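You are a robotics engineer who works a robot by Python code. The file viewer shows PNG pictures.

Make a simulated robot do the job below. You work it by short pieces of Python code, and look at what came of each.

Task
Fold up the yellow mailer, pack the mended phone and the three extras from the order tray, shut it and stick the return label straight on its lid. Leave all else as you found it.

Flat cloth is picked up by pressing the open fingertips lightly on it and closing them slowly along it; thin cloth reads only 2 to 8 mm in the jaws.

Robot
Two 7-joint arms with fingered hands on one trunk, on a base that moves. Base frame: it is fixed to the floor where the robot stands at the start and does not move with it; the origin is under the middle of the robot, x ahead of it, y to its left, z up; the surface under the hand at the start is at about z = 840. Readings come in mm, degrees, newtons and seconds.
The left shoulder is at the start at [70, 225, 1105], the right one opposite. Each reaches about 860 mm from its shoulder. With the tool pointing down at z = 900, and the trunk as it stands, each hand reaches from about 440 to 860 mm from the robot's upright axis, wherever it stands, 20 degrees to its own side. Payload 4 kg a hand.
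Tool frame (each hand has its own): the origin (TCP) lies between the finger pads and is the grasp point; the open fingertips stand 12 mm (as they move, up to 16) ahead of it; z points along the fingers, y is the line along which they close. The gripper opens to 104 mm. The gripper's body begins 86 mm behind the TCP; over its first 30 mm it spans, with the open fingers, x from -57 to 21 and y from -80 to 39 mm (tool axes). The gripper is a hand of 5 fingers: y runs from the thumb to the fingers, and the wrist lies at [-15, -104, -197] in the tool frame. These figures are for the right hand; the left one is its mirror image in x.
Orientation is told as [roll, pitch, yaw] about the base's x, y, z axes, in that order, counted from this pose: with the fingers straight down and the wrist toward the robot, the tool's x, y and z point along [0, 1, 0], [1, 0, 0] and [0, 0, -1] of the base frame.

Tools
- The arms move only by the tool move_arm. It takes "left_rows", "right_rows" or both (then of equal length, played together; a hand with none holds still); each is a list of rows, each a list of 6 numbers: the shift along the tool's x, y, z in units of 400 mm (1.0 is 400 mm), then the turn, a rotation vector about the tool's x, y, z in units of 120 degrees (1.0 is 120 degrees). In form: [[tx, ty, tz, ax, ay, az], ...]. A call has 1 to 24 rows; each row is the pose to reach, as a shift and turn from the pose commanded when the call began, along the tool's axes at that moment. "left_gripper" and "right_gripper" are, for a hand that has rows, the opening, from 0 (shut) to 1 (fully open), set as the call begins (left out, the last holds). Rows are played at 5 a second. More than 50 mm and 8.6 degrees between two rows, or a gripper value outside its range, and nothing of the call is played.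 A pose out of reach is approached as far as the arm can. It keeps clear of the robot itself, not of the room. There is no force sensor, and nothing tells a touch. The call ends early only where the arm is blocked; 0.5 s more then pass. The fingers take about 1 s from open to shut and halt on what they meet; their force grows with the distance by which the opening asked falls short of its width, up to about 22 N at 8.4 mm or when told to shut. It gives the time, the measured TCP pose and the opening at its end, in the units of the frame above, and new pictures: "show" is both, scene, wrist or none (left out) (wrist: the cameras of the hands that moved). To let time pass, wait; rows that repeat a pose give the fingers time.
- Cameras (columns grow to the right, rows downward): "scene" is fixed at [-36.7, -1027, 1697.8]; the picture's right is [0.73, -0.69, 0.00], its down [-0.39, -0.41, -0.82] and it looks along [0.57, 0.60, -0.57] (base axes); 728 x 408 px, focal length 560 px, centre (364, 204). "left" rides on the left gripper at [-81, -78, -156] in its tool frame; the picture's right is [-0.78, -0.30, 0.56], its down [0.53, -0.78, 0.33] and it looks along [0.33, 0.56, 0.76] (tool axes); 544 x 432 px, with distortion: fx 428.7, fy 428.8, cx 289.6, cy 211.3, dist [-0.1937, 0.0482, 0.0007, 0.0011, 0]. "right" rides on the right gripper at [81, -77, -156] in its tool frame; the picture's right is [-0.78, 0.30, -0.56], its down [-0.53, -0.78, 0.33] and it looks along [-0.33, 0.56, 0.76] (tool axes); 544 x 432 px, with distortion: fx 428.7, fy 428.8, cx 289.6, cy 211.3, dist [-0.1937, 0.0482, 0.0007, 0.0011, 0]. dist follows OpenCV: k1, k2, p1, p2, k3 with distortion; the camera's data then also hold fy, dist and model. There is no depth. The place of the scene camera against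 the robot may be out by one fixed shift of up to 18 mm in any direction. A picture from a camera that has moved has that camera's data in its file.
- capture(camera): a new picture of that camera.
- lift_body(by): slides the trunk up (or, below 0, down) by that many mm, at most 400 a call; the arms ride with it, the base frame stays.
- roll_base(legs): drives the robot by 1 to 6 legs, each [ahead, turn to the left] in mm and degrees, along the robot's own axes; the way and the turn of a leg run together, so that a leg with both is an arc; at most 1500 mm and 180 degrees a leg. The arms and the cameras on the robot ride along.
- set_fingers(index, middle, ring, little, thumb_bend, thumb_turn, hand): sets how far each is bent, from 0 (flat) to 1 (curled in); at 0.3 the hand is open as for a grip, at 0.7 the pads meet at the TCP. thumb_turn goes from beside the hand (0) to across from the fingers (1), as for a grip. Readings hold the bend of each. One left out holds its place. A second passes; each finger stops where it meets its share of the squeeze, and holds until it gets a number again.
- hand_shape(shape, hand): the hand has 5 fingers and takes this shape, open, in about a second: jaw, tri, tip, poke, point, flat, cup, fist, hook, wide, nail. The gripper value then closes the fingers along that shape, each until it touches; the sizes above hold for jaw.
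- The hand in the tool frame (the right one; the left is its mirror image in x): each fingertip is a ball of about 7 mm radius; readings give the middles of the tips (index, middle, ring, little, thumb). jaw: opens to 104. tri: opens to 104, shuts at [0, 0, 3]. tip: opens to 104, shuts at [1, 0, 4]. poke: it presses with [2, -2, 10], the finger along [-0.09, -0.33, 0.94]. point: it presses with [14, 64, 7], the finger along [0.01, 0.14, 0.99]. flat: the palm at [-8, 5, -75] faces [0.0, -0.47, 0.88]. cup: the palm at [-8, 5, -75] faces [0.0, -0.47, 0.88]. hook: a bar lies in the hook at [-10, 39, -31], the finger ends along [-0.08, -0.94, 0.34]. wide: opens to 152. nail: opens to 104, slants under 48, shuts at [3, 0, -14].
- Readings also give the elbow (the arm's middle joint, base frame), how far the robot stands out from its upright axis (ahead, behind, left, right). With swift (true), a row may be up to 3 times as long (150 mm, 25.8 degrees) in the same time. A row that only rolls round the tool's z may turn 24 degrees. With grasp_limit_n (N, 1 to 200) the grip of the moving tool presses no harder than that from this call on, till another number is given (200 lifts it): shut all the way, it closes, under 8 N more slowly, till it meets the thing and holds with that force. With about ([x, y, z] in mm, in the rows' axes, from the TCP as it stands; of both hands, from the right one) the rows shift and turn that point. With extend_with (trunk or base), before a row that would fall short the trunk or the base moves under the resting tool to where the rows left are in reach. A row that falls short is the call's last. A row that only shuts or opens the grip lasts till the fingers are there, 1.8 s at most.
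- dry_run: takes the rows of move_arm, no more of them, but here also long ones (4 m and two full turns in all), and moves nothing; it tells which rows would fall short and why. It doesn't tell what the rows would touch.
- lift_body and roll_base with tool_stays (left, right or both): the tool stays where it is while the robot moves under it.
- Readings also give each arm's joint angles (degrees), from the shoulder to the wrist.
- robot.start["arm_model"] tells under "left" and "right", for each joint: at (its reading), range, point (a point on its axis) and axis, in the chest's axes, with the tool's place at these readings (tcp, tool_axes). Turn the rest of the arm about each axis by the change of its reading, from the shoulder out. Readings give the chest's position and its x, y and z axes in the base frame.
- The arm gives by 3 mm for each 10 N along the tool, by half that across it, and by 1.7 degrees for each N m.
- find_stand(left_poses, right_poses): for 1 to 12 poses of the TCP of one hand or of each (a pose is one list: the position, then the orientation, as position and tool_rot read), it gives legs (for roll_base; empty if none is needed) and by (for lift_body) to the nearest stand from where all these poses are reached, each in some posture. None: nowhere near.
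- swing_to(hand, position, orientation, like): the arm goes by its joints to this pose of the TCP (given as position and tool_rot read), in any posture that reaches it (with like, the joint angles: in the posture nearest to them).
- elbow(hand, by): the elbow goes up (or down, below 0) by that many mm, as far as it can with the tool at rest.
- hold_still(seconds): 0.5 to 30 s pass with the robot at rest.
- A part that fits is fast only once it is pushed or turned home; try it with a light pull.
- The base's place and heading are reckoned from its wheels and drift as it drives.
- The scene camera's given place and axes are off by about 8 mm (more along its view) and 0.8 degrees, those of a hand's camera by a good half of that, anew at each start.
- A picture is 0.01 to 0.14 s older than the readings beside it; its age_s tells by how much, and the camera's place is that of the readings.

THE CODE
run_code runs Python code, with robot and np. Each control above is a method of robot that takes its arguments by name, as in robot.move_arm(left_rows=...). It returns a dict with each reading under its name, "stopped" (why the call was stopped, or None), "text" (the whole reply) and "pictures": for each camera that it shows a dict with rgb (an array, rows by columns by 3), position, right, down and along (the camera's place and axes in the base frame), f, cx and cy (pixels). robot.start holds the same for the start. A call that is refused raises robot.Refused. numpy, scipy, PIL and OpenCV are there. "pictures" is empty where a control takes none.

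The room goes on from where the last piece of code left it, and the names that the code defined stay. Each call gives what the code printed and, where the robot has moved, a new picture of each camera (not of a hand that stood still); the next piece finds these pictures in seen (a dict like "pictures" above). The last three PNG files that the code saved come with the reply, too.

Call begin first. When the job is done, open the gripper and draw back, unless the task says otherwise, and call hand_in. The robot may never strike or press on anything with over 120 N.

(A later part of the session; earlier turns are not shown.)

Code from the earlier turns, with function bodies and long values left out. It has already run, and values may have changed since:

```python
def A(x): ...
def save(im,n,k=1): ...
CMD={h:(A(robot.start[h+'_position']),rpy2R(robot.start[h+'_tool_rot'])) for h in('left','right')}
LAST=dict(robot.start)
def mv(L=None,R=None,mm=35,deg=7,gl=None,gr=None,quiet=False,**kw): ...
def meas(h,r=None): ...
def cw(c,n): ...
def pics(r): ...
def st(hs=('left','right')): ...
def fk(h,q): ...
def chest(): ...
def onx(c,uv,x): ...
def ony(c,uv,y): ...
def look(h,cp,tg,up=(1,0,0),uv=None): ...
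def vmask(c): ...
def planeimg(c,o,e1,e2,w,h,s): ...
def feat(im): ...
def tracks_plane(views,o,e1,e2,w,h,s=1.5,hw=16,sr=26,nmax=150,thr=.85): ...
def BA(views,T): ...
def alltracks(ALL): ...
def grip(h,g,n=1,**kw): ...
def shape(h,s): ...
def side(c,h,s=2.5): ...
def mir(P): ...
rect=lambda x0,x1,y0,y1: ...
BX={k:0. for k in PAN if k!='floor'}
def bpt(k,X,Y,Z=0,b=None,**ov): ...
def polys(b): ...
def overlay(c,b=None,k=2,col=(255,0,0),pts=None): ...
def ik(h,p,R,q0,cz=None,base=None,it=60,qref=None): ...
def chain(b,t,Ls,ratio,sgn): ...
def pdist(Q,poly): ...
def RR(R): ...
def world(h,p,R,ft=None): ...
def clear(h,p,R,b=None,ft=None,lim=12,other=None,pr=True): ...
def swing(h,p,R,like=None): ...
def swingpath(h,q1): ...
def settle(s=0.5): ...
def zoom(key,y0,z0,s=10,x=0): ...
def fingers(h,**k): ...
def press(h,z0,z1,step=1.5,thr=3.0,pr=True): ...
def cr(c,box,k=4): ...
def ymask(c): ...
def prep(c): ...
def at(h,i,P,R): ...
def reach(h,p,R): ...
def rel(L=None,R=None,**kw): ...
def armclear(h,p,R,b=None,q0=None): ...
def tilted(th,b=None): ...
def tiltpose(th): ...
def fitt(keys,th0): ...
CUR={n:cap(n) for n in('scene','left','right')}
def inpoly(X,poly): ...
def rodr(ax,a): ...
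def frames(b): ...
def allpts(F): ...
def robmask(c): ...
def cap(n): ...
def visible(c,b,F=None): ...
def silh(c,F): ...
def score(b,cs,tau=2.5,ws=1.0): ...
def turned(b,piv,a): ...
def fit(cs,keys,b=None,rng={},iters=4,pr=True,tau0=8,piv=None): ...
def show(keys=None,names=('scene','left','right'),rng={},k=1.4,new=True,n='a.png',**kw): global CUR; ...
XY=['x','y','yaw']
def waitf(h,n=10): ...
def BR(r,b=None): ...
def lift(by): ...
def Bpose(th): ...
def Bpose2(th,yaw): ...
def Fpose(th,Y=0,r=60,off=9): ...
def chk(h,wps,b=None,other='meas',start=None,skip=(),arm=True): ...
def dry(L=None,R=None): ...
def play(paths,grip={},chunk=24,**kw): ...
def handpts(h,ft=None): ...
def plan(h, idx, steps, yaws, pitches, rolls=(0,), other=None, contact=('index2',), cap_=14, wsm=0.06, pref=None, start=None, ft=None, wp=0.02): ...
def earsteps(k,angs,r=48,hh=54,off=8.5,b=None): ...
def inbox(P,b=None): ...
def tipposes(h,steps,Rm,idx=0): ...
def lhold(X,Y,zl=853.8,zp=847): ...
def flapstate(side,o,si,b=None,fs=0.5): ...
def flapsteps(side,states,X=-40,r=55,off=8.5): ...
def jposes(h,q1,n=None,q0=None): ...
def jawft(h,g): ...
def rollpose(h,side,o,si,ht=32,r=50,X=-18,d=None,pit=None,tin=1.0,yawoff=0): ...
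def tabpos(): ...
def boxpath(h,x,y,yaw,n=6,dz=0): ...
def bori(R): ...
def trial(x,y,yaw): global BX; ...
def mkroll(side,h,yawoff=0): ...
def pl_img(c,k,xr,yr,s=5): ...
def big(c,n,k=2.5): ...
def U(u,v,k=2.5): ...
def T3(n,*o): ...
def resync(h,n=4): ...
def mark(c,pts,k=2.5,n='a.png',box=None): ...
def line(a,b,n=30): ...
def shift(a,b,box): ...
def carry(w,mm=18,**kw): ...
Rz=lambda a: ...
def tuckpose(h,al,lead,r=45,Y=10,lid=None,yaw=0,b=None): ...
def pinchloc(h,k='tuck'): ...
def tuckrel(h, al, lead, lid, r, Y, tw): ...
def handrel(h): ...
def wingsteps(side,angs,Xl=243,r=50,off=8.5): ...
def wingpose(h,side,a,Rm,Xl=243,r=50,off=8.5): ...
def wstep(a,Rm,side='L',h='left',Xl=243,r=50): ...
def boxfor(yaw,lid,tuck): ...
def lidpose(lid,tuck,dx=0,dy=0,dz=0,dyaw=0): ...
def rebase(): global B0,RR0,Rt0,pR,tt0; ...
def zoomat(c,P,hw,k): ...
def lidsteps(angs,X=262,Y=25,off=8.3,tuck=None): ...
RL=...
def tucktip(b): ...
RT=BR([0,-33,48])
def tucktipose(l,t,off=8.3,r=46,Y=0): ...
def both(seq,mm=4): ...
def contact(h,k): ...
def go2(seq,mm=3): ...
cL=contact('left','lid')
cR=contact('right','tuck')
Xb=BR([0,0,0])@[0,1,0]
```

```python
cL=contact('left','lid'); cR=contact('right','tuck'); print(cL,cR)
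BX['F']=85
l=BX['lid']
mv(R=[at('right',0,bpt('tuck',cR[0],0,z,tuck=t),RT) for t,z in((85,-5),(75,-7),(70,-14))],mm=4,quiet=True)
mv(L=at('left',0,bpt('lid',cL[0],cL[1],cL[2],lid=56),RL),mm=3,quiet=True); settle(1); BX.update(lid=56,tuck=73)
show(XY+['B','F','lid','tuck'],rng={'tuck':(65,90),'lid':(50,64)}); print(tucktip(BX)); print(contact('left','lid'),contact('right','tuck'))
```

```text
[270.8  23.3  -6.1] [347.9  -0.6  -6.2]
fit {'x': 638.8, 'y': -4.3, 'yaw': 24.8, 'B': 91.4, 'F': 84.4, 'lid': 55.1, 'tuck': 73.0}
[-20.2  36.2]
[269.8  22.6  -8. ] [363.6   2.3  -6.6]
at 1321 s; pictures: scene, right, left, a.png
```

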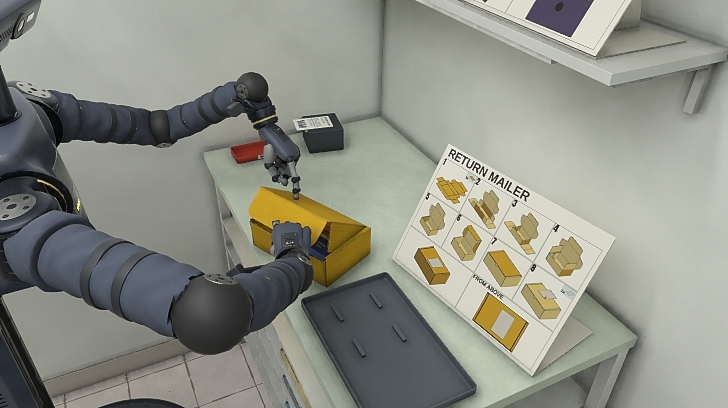

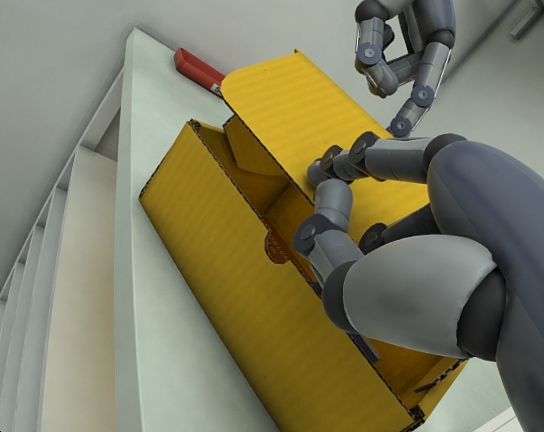

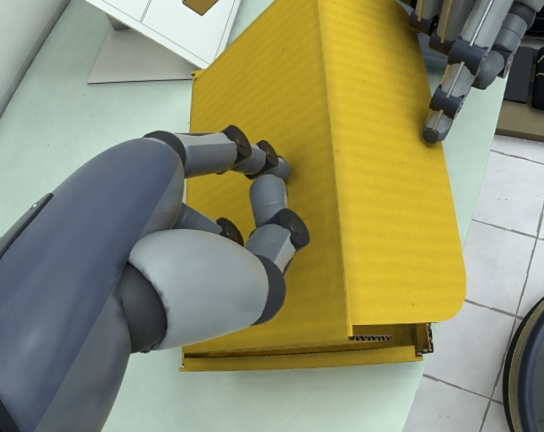

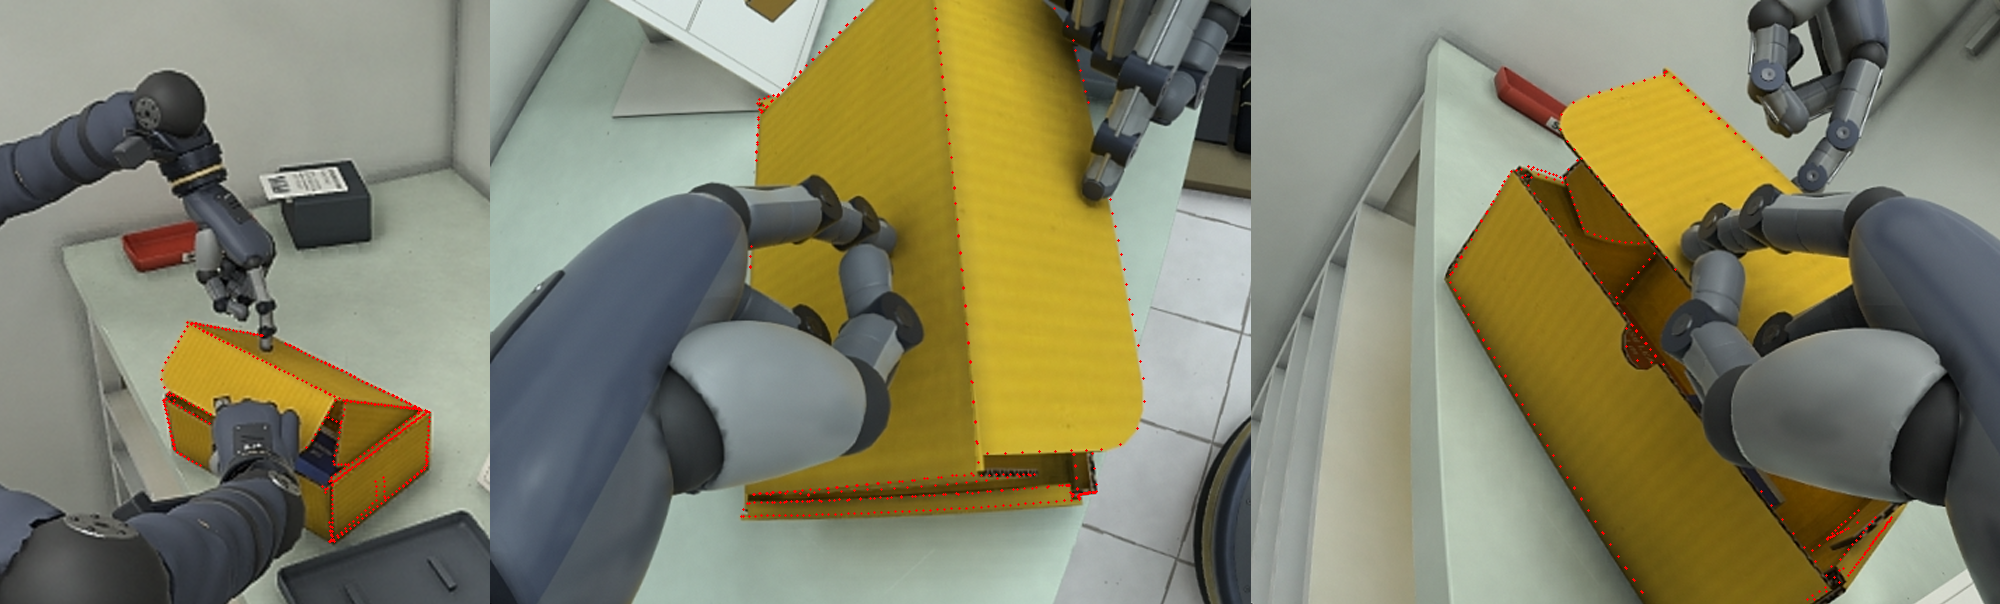

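```python
cL=contact('left','lid')
def go3(seq,mm=3,zr=-5.5):
    Ls=[];Rs=[]
    for B_,l,t,r in seq:
        b=dict(BX,B=B_,lid=l,tuck=t); print((B_,l,t),tucktip(b))
        Ls.append(at('left',0,bpt('lid',*cL,b=b),RL)); Rs.append(at('right',0,bpt('tuck',303+r,2,zr,b=b),RT))
    mv(L=Ls,R=Rs,mm=mm,quiet=True); settle(); st(); BX.update(b)
def look2():
    show(XY+['B','lid','tuck'],rng={'tuck':(85,108),'lid':(BX['lid']-5,BX['lid']+5)}); print(tucktip(BX),contact('left','lid'),contact('right','tuck'))
    save(np.hstack([zoomat(CUR['left'],bpt('F',-154.5,60,0),80,5),zoomat(CUR['right'],bpt('F',-154.5,40,0),80,5)]),'b.png')
go3([(91.4,55.5,83,59),(91.4,56.5,92,56),(91.4,58,97,53),(91.4,59,99.5,51)])
look2()
```

```text
(91.4, 55.5, 83) [-11.6  26.3]
(91.4, 56.5, 92) [-2.8 16.9]
(91.4, 58, 97) [2.4 9.9]
(91.4, 59, 99.5) [5.2 6. ]
L [576.1  62.9 992.4] [-15.    9.7 -46.5] w 0.0 err [-0.1  1.2  0.4] [-0.2 -0.2  0.4] q [ 56  26 -43  98  70 -91  13] elb [ 387.  359. 1046.]
R [565.3 -90.  911.8] [  0.2 -33.2  71.9] w 96.1 err [ 1.2 -0.6 -0.9] [0.2 0.1 0.5] q [  89   52 -123  102   24   21   49] elb [ 346. -473. 1187.]
fit {'x': 641.4, 'y': -3.3, 'yaw': 24.9, 'B': 92.8, 'lid': 56.3, 'tuck': 99.3}
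[3.3 9.4] [270.7  22.1  -6. ] [358.2   2.1  -6.2]
at 1325 s; pictures: scene, right, left, a.png, b.png
```

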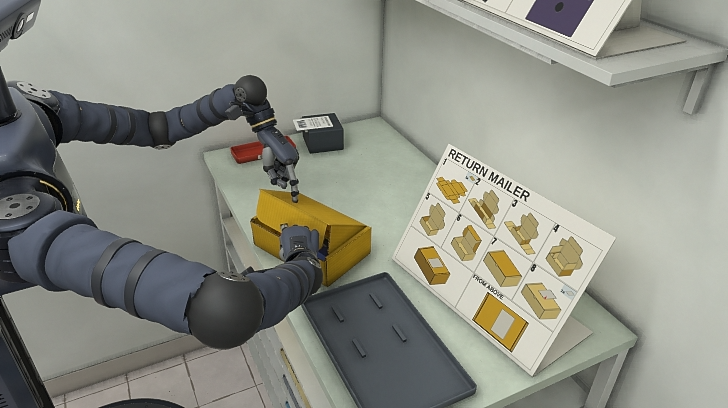

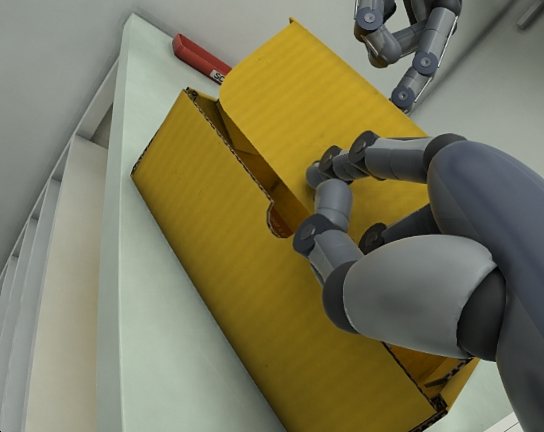

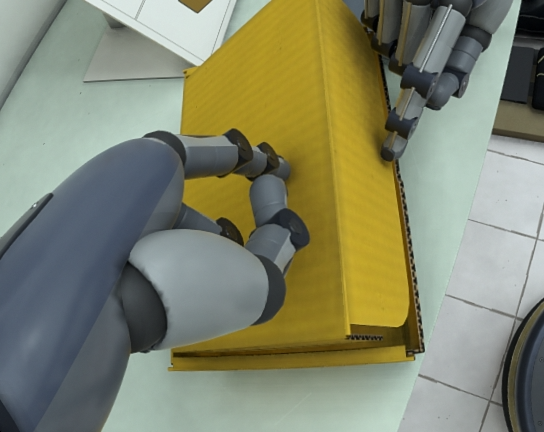

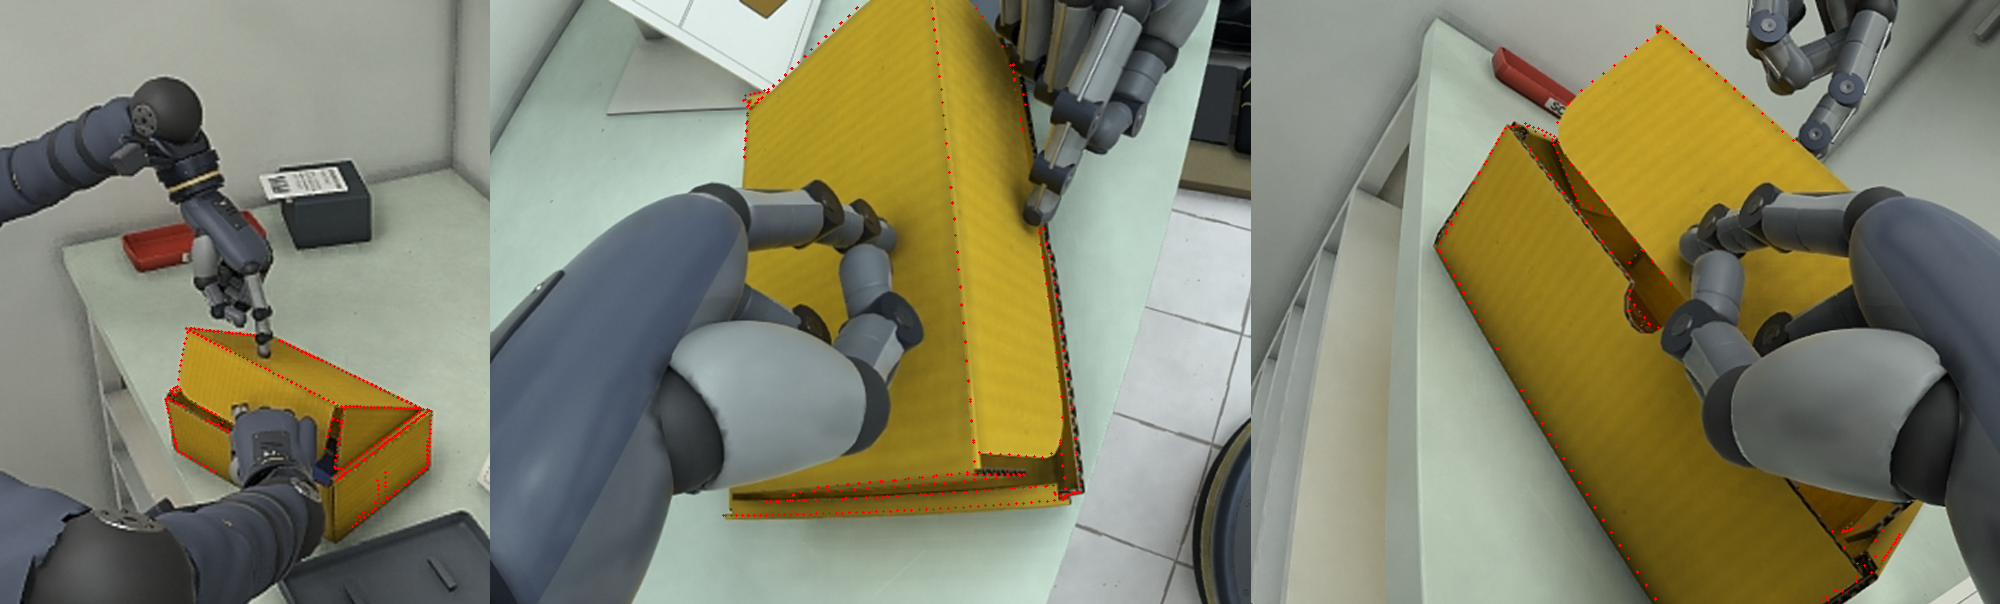

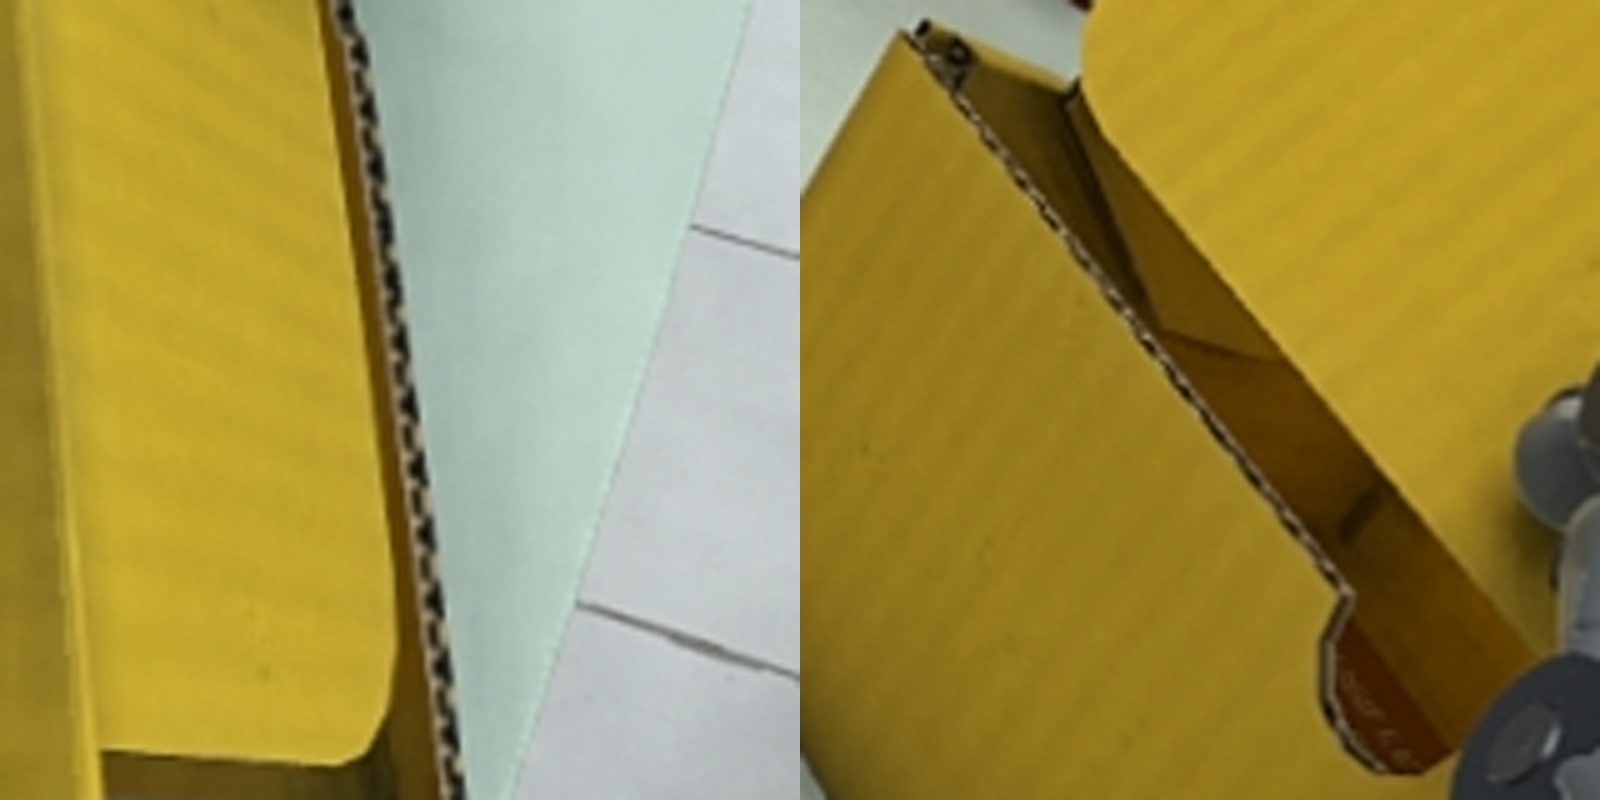

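```python
cL=contact('left','lid'); cR=contact('right','tuck'); B_=BX['B']; l=BX['lid']; t=BX['tuck']; r0=cR[0]-303
go3([(B_,l+2.5,t,r0-2),(B_,l+5,t-.2,r0-4),(B_,l+7.5,t-.5,r0-6)],zr=cR[2])
look2()
```

```text
(92.82893365231513, 58.815287371128704, 99.34874505239499) [3.  2.7]
(92.82893365231513, 61.315287371128704, 99.14874505239499) [ 2.7 -4. ]
(92.82893365231513, 63.815287371128704, 98.84874505239499) [  2.7 -10.7]
L [569.6  60.6 979.6] [-15.    9.7 -46.6] w 96.3 err [0.4 2.1 0.9] [-0.2 -0.2  0.3] q [ 54  27 -44  99  69 -90  13] elb [ 383.  359. 1039.]
R [563.  -90.8 899.1] [  0.1 -33.1  72. ] w 96.1 err [ 0.  -0.8  0.8] [0.1 0.  0.5] q [  87   52 -122  101   24   22   48] elb [ 350. -473. 1179.]
fit {'x': 641.4, 'y': -3.7, 'yaw': 24.8, 'B': 93.2, 'lid': 62.7, 'tuck': 100.2}
[ 3.6 -9.1] [270.6  22.9  -6.4] [353.8   2.4  -6.3]
at 1327 s; pictures: scene, right, left, a.png, b.png
```

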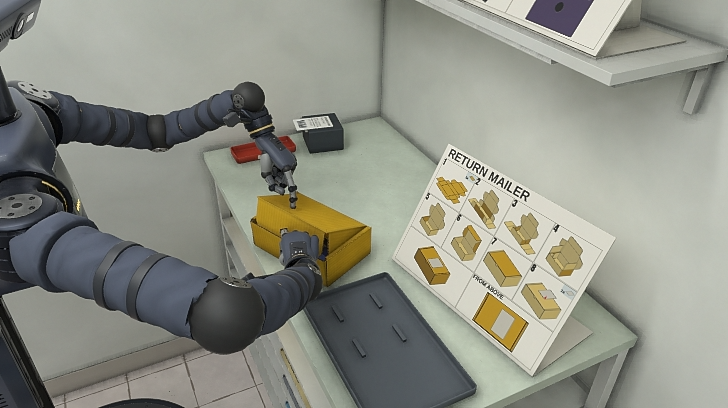

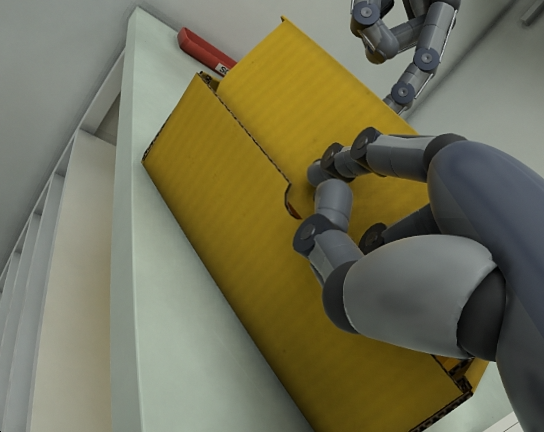

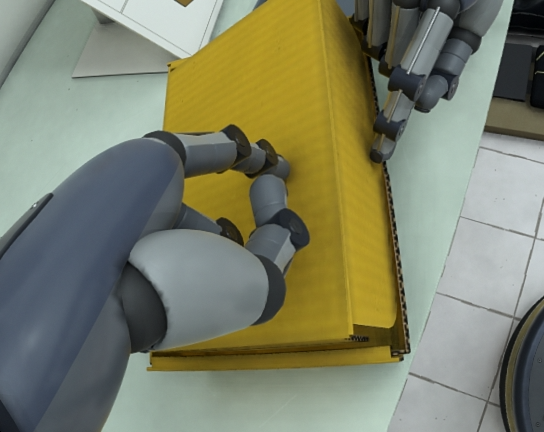

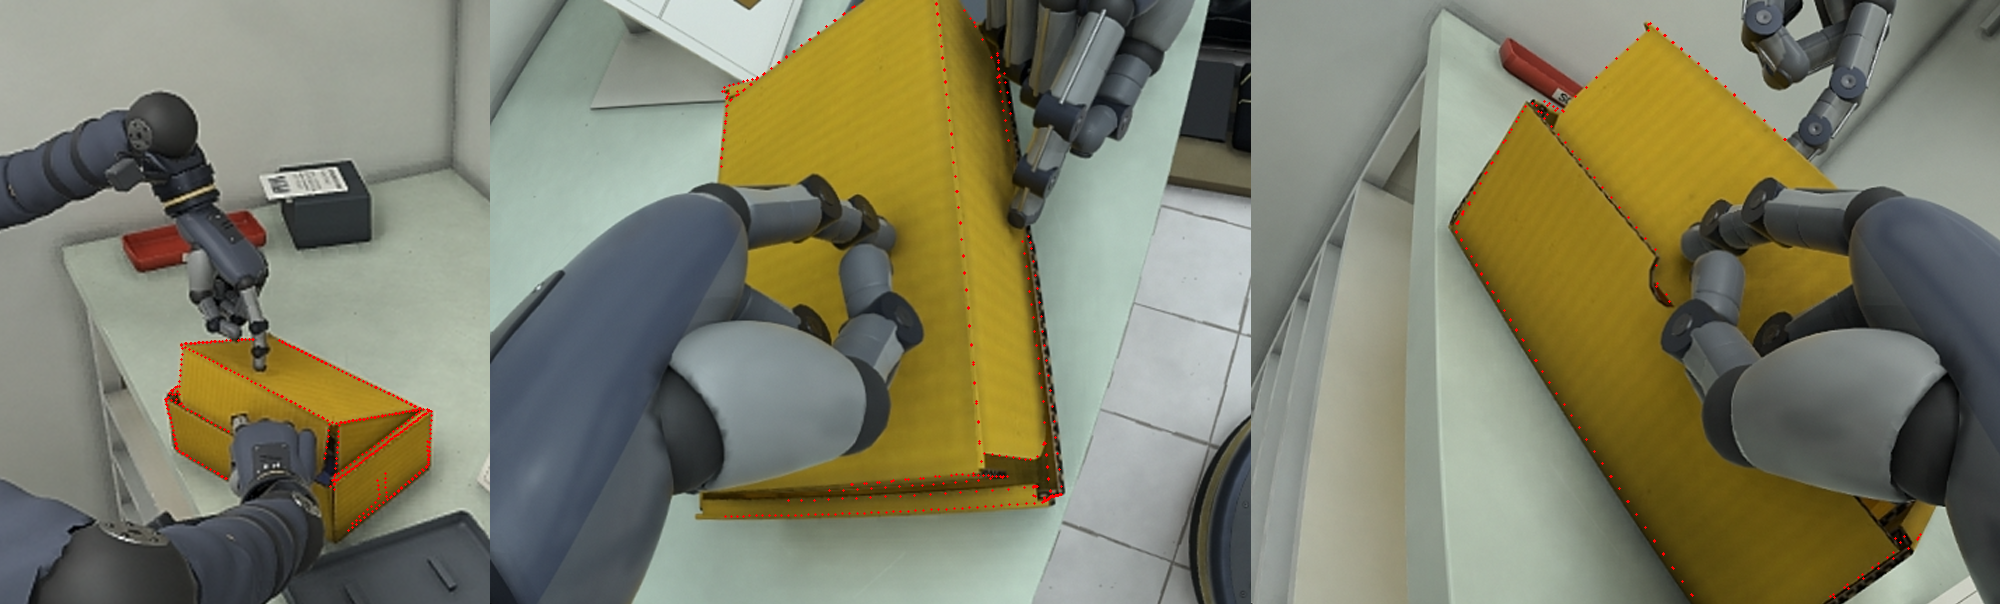

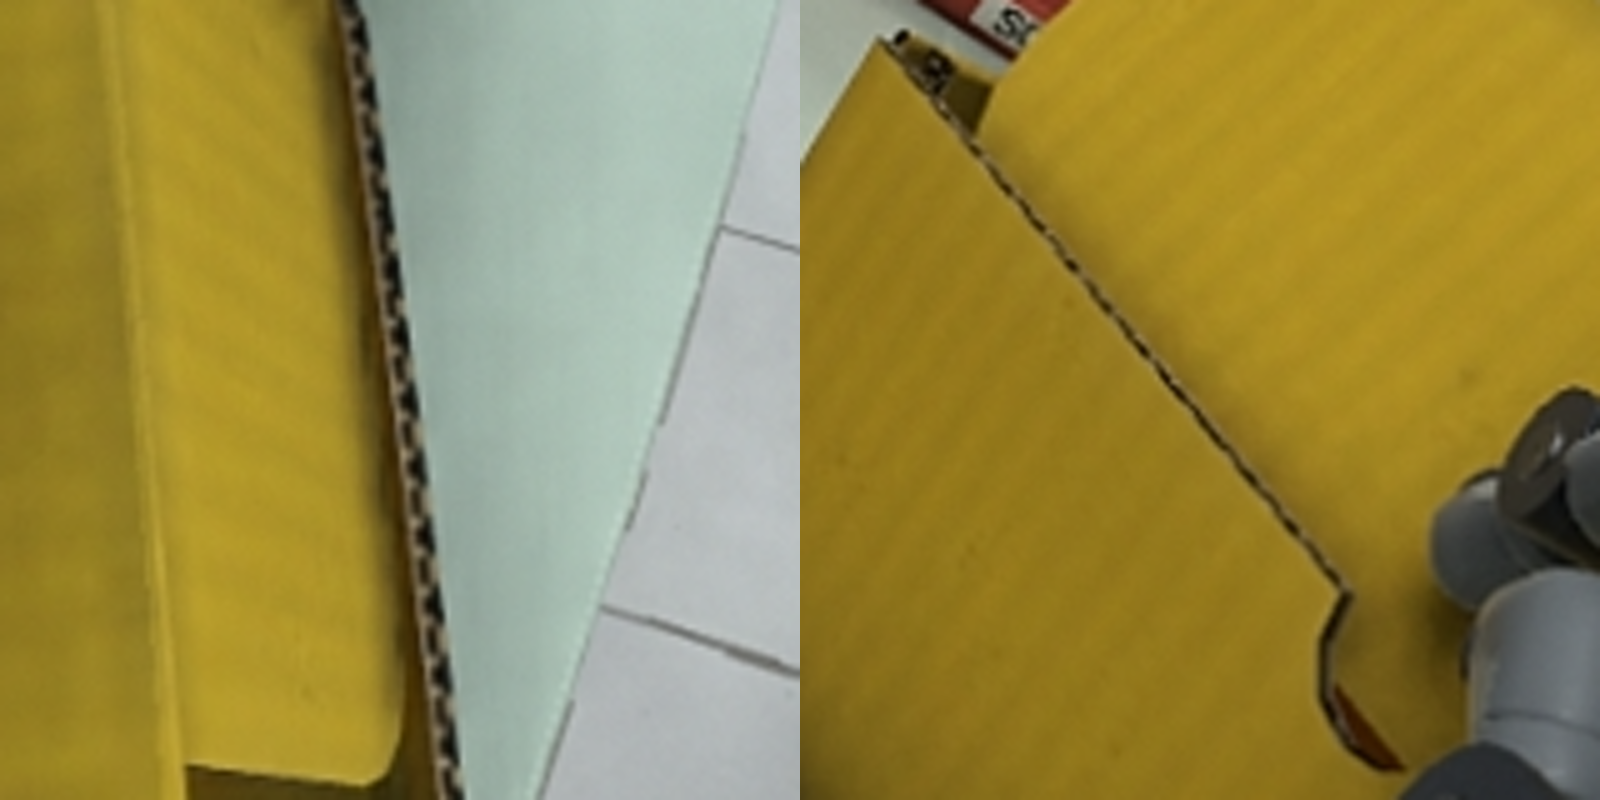

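```python
cL=contact('left','lid'); cR=contact('right','tuck'); B_=BX['B']; l=BX['lid']; t=BX['tuck']; r0=cR[0]-303
go3([(B_-.5,l+3,t-1,r0-6),(B_-1,l+6,t-2,r0-13)],zr=cR[2]-0.5)
Xb=BR([0,0,0])@[0,1,0]; Yb=BR([0,0,0])@[1,0,0]
mv(R=(CMD['right'][0]-Xb*14+A([0,0,3]),None),mm=3,quiet=True); settle(1)
show(XY+['B','F','lid','tuck'],rng={'tuck':(80,105),'lid':(BX['lid']-5,BX['lid']+5),'F':(72,90)}); print(tucktip(BX),contact('left','lid'))
```

```text
(92.72962045124116, 65.68519224052886, 99.16546228328045) [  3.6 -15.5]
(92.22962045124116, 68.68519224052886, 98.16546228328045) [  3.8 -22. ]
L [565.8  57.4 969.8] [-15.    9.6 -46.5] w 0.2 err [-0.6  0.2  0.3] [-0.3 -0.3  0.4] q [ 53  27 -44 100  68 -89  13] elb [ 380.  362. 1035.]
R [563.6 -89.9 896.7] [ -0.  -33.1  72. ] w 95.9 err [-0.5  0.  -1.5] [ 0.1 -0.   0.5] q [  86   52 -122  101   24   22   48] elb [ 349. -477. 1180.]
fit {'x': 639.9, 'y': -3.7, 'yaw': 24.7, 'B': 92.5, 'F': 86.5, 'lid': 69.0, 'tuck': 98.5}
[  1.2 -23.9] [268.7  23.2  -6.2]
at 1331 s; pictures: scene, right, left, a.png
```

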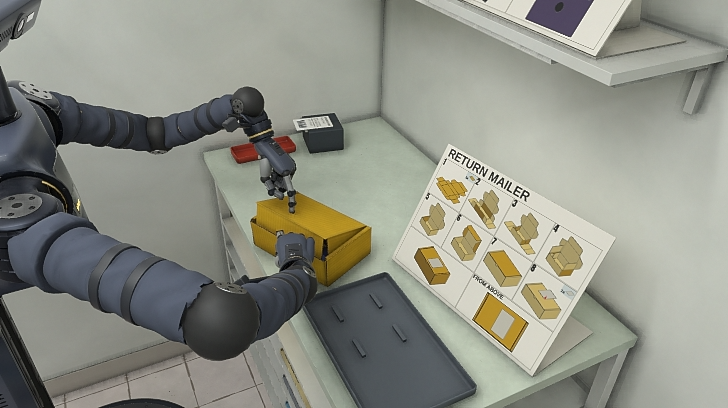

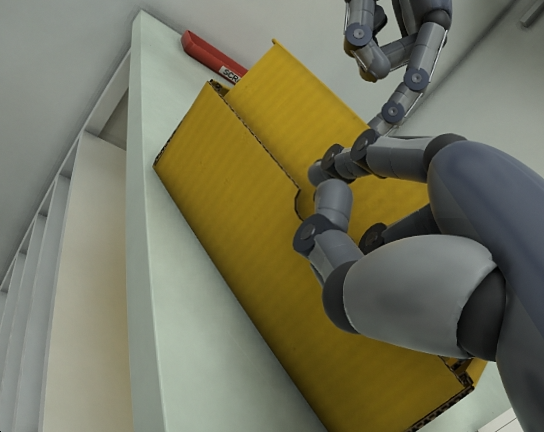

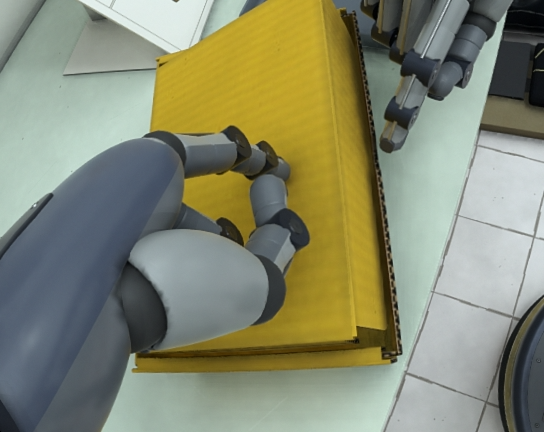

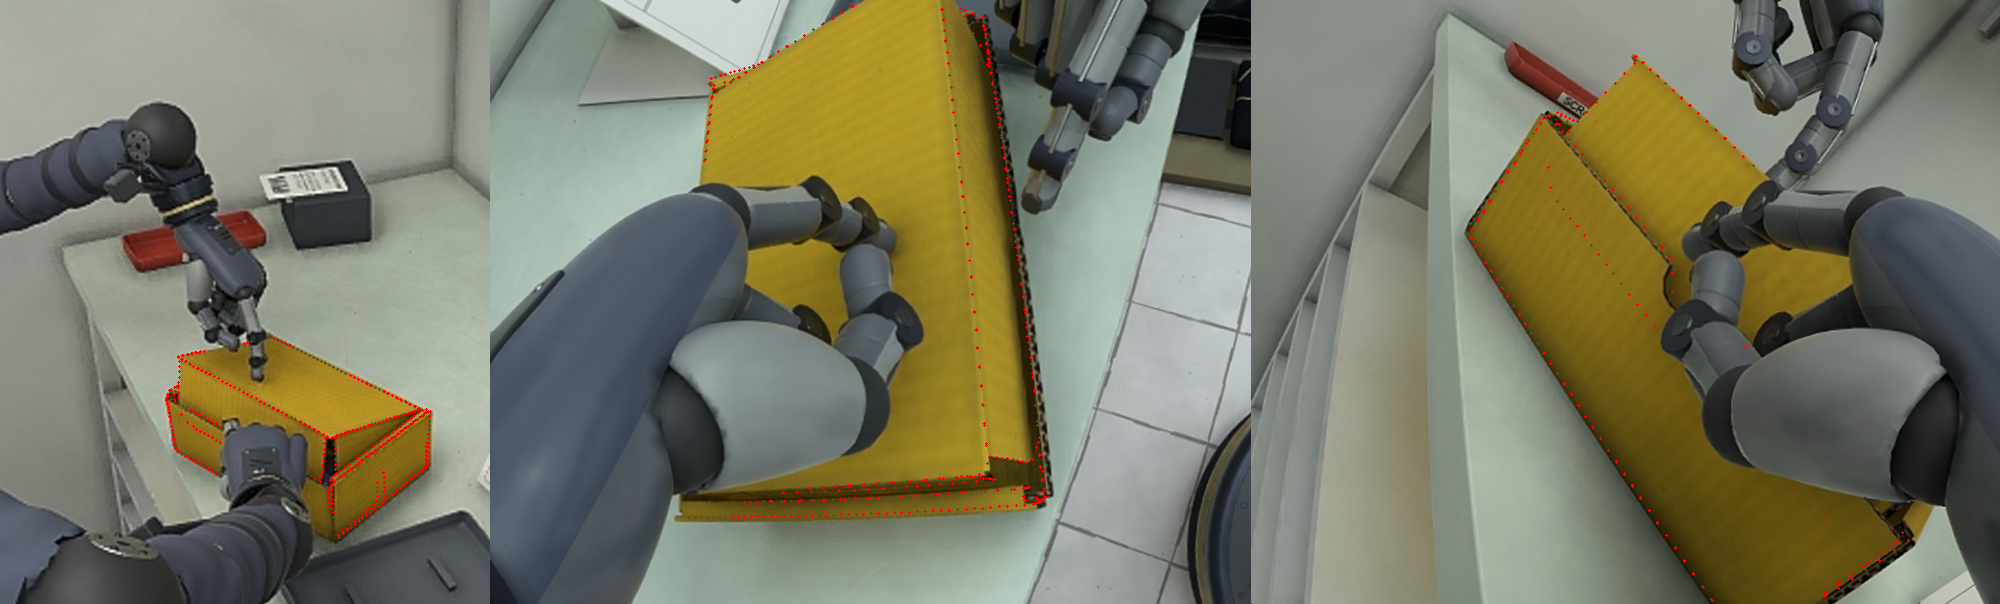

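```python
cL=contact('left','lid')
for l in (75,80,84):
    mv(L=at('left',0,bpt('lid',*cL,lid=l,B=92),RL),mm=3,quiet=True); settle(); st(['left'])
BX.update(lid=84,B=92,tuck=92)
show(XY+['B','F','lid'],rng={'lid':(76,90),'F':(75,92)}); print(contact('left','lid'))
```

```text
L [564.2  56.7 959.1] [-15.1   9.6 -46.6] w 96.0 err [0.3 0.7 0.1] [-0.4 -0.2  0.3] q [ 52  27 -44 100  67 -88  13] elb [ 372.  361. 1029.]
L [562.9  57.3 950. ] [-15.    9.6 -46.6] w 0.0 err [0.6 1.6 0.7] [-0.3 -0.3  0.3] q [ 51  27 -45 100  66 -87  13] elb [ 369.  363. 1022.]
L [560.3  56.3 941.6] [-15.    9.6 -46.6] w 96.0 err [-0.4 -0.2 -0.5] [-0.3 -0.3  0.3] q [ 50  27 -45 100  66 -86  12] elb [ 368.  367. 1020.]
fit {'x': 640.5, 'y': -4.8, 'yaw': 25.0, 'B': 92.5, 'F': 85.3, 'lid': 86.7}
[267.4  26.2 -13.8]
at 1336 s; pictures: scene, left, a.png
```

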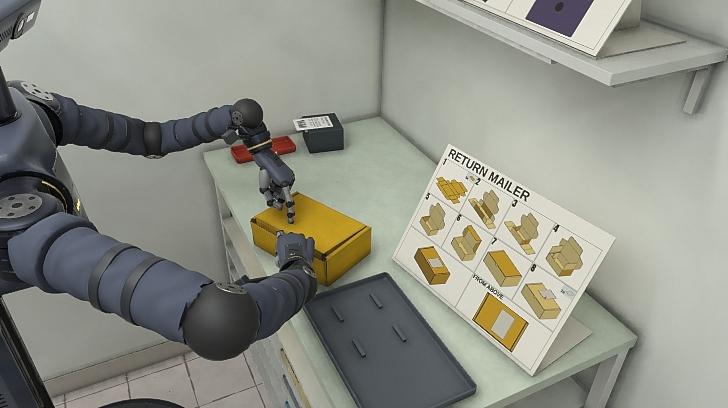

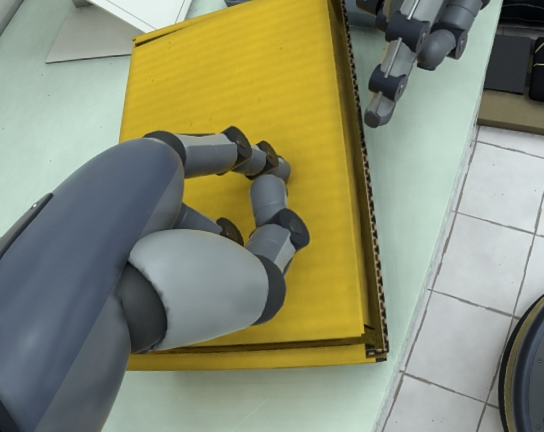

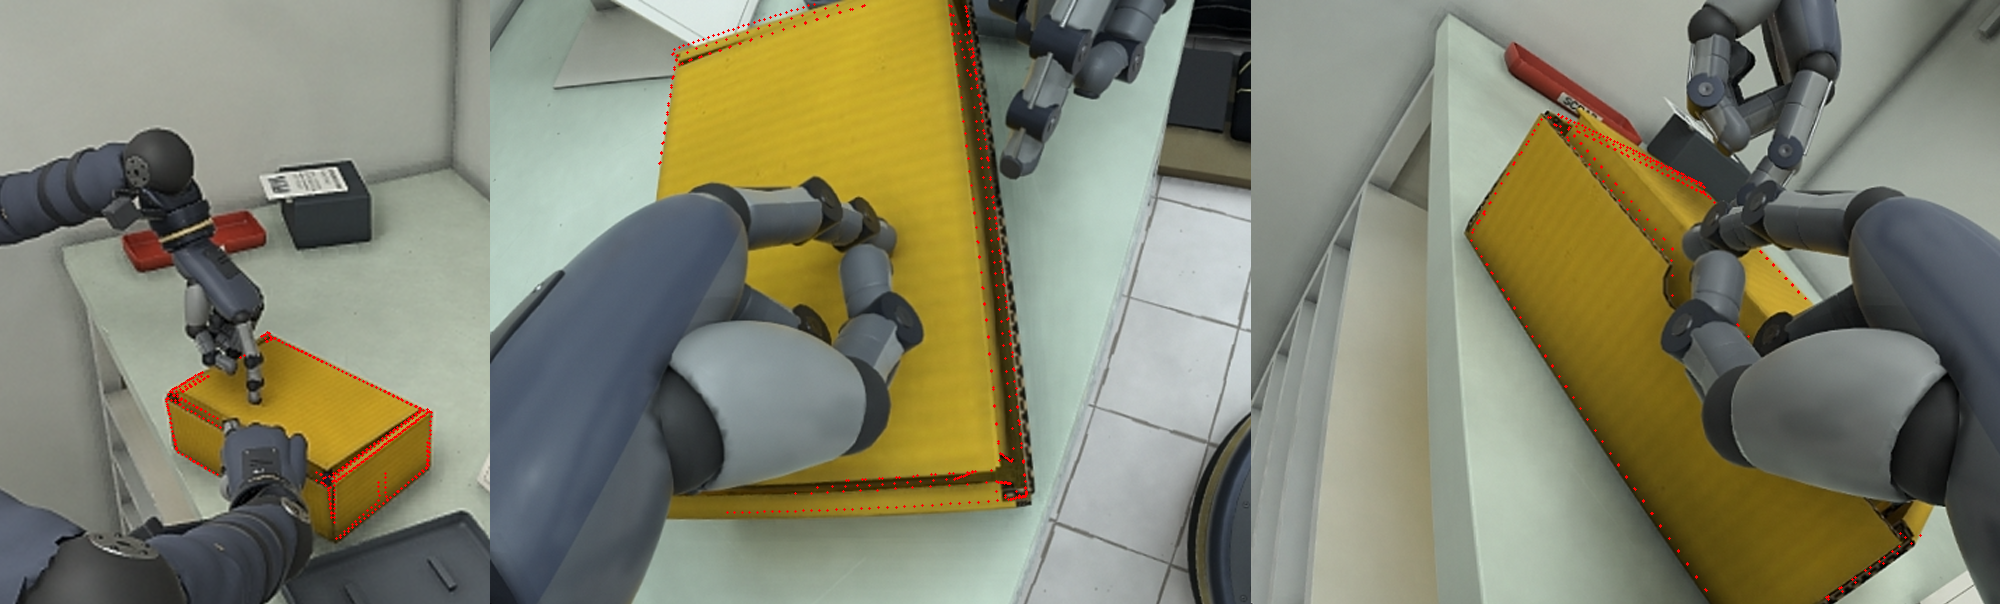

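```python
z=CMD['left'][0][2]; press('left',z-2,z-15,1.5,2.2); print(LAST['left_fingertips'][0])
p,R=meas('left'); print('tip',(p+R@A(LAST['left_fingertips'][0])).round(1))
BX.update(lid=88,tuck=90); show(XY+['B','F','lid'],rng={'lid':(82,92),'F':(75,92)})
```

```text
940.1:0.5 938.6:1.2 937.1:1.6 935.6:0.9 934.1:-0.0 932.6:0.8 931.1:1.6 929.6:0.6 928.1:1.6 
L [561.8  58.3 929.7] [-15.1   9.4 -46.6] w 0.0 err [1.  1.9 1.6] [-0.5 -0.3  0.3] q [ 48  28 -45 100  65 -85  11] elb [ 365.  366. 1014.]
[-13.7, 64.0, -0.4]
tip [596.1   3.  923.1]
fit {'x': 639.4, 'y': -2.7, 'yaw': 24.9, 'B': 94.3, 'F': 86.4, 'lid': 87.9}
at 1346 s; pictures: scene, left, a.png
```

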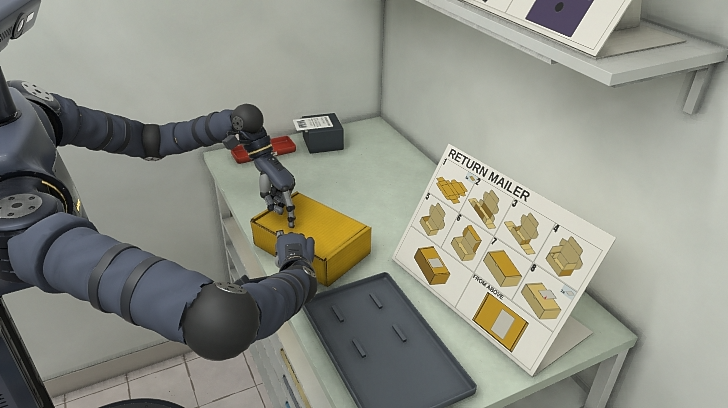

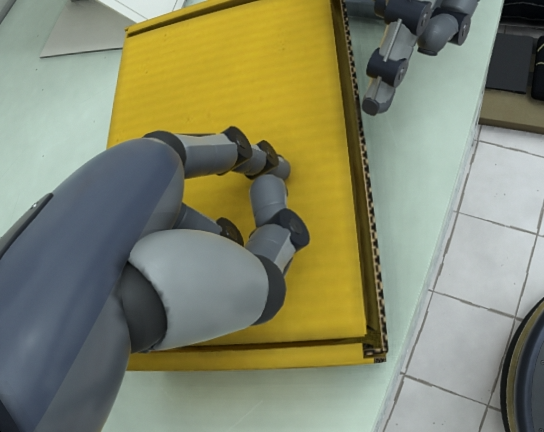

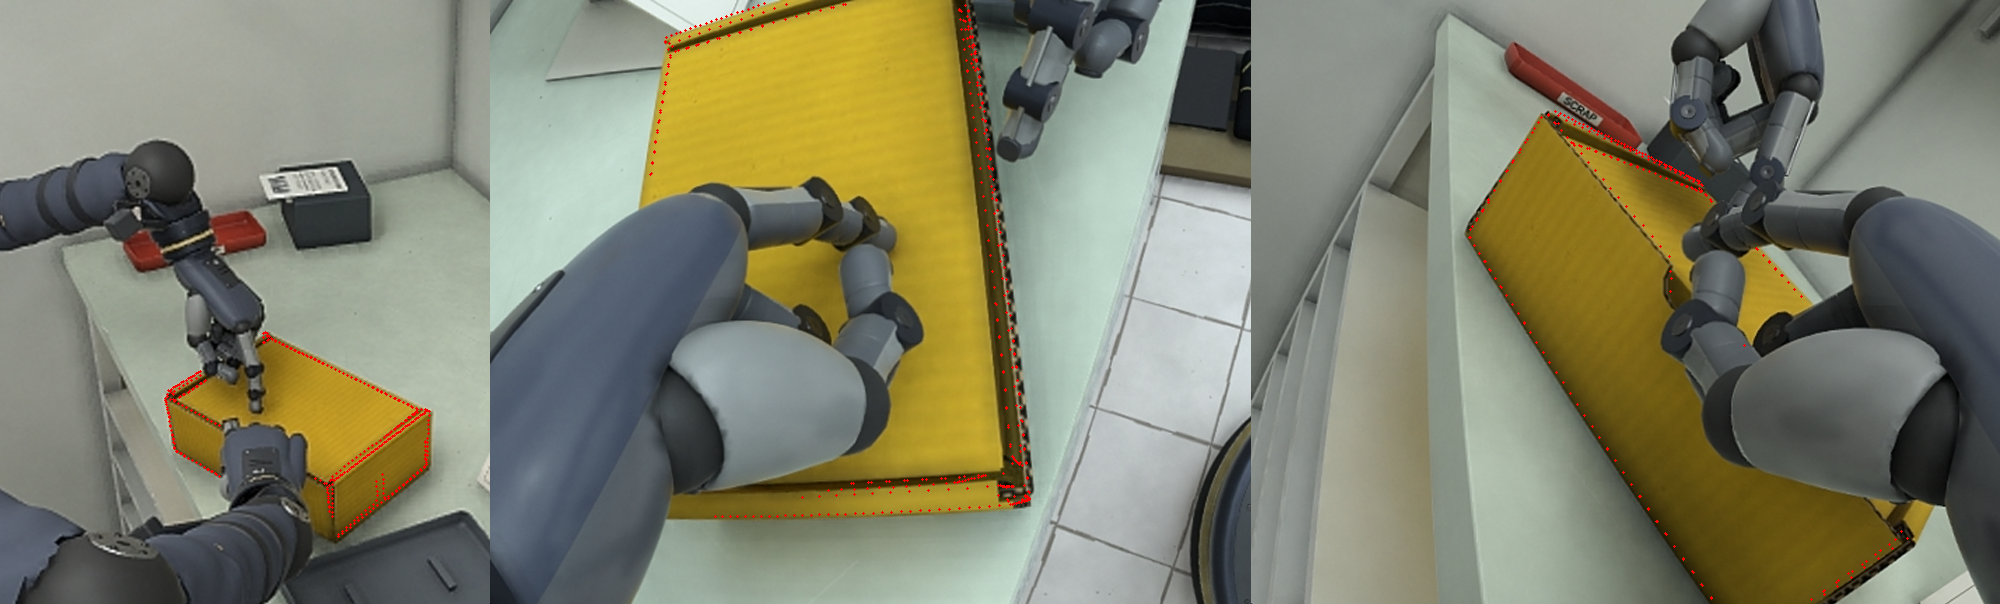

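```python
z=CMD['left'][0][2]; press('left',z-1.5,z-4.5,1.5,3.0)
BX['F']=85.5
def ftip(off,F=None): return at('right',0,bpt('F',-77-62,-25,-off,F=F or BX['F']),RT)
w=[(CMD['right'][0]-Xb*10,RT),ftip(22),ftip(9)]
chk('right',w); 
mv(R=w,mm=8,quiet=True); settle()
for F_ in (87,89,91,92.5):
    mv(R=ftip(7,F_),mm=2,quiet=True); settle(); print(F_,(meas('right')[0]-CMD['right'][0])@Xb,LAST['right_fingertips'][0])
show(XY+['B','F','lid'],rng={'F':(80,94)})
```

```text
926.6:1.9 925.1:4.3 
L [562.   56.3 929.4] [-15.1   8.8 -46.6] w 0.0 err [ 1.2 -0.2  4.3] [-0.9 -0.8  0.3] q [ 48  28 -45 100  65 -84  11] elb [ 360.  367. 1015.]
chk r F/index2:1@[ 563 -117  870] | tuck/index2:5@[ 563 -117  870] | lid/index1:6@[ 563 -117  870] | eFR/little0:6@[ 563 -117  870] | oR/little0:12@[ 563 -117  870] | iR/little0:15@[ 563 -117  870] | sR/little0:15@[ 563 -117  870] ikerr 0 elbv -480 q [  83   53 -122   97   23   26   45]
87 -1.8425615911728286 [15.3, 61.7, 0.4]
89 -0.8342638304184355 [13.2, 61.4, -0.2]
91 -1.320218593303697 [12.6, 62.3, -0.1]
92.5 -1.4095143595160793 [14.4, 61.7, 1.1]
fit {'x': 641.2, 'y': -2.8, 'yaw': 24.9, 'B': 94.6, 'F': 88.4, 'lid': 87.0}
at 1356 s; pictures: scene, right, a.png
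```

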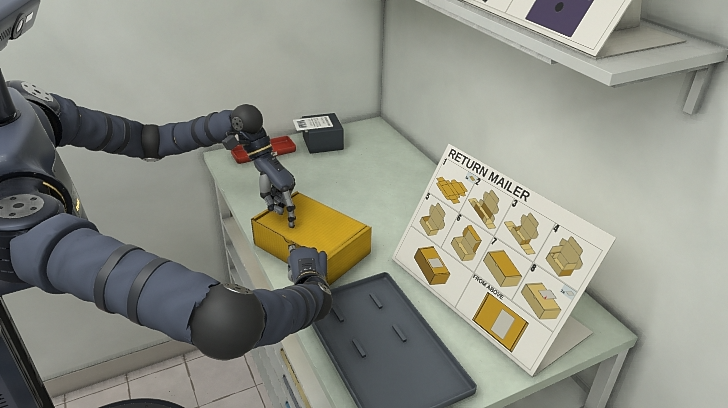

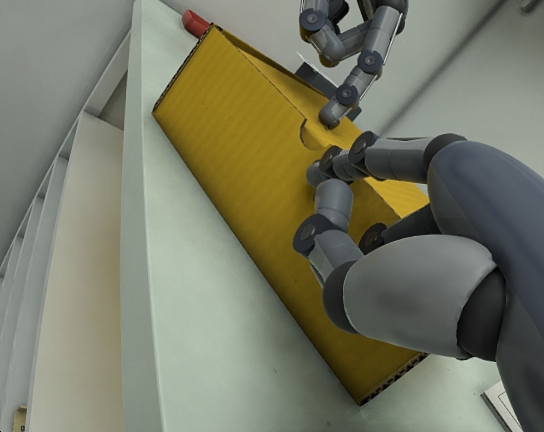

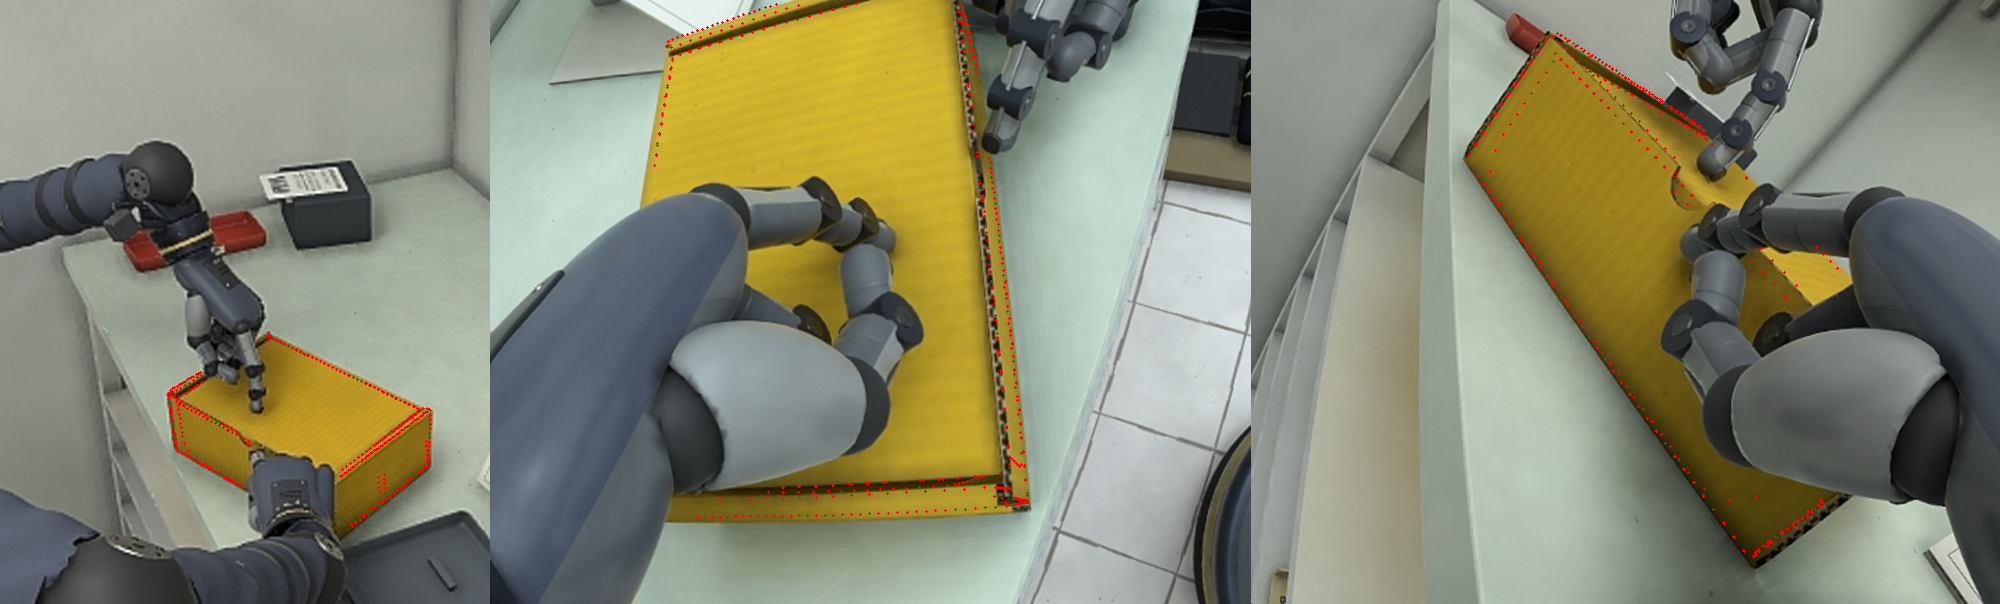

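```python
settle(2)
mv(R=(CMD['right'][0]-Xb*22,None),mm=4,quiet=True); settle(1)
BX['B']=92; show(XY+['F'],rng={'F':(80,95)},n='b.png')
mv(L=(CMD['left'][0]+A([0,0,30]),None),mm=4,quiet=True); settle(3); st()
show(XY+['B','F','lid'],rng={'F':(80,95),'lid':(75,92)})
```

```text
fit {'x': 639.0, 'y': -2.9, 'yaw': 25.3, 'F': 86.0}
L [561.7  57.  953.8] [-15.    9.9 -46.6] w 96.0 err [ 0.9  0.6 -1.3] [-0.1 -0.1  0.3] q [ 51  27 -45 101  67 -88  13] elb [ 371.  360. 1025.]
R [ 551.4 -121.1  871.9] [  0.2 -32.9  71.7] w 95.7 err [-0.3  1.2  0.7] [-0.   0.2  0.3] q [  84   55 -123   99   24   26   44] elb [ 334. -487. 1169.]
fit {'x': 640.4, 'y': -1.9, 'yaw': 24.9, 'B': 95.0, 'F': 89.5, 'lid': 87.0}
at 1366 s; pictures: scene, right, left, b.png, a.png
```

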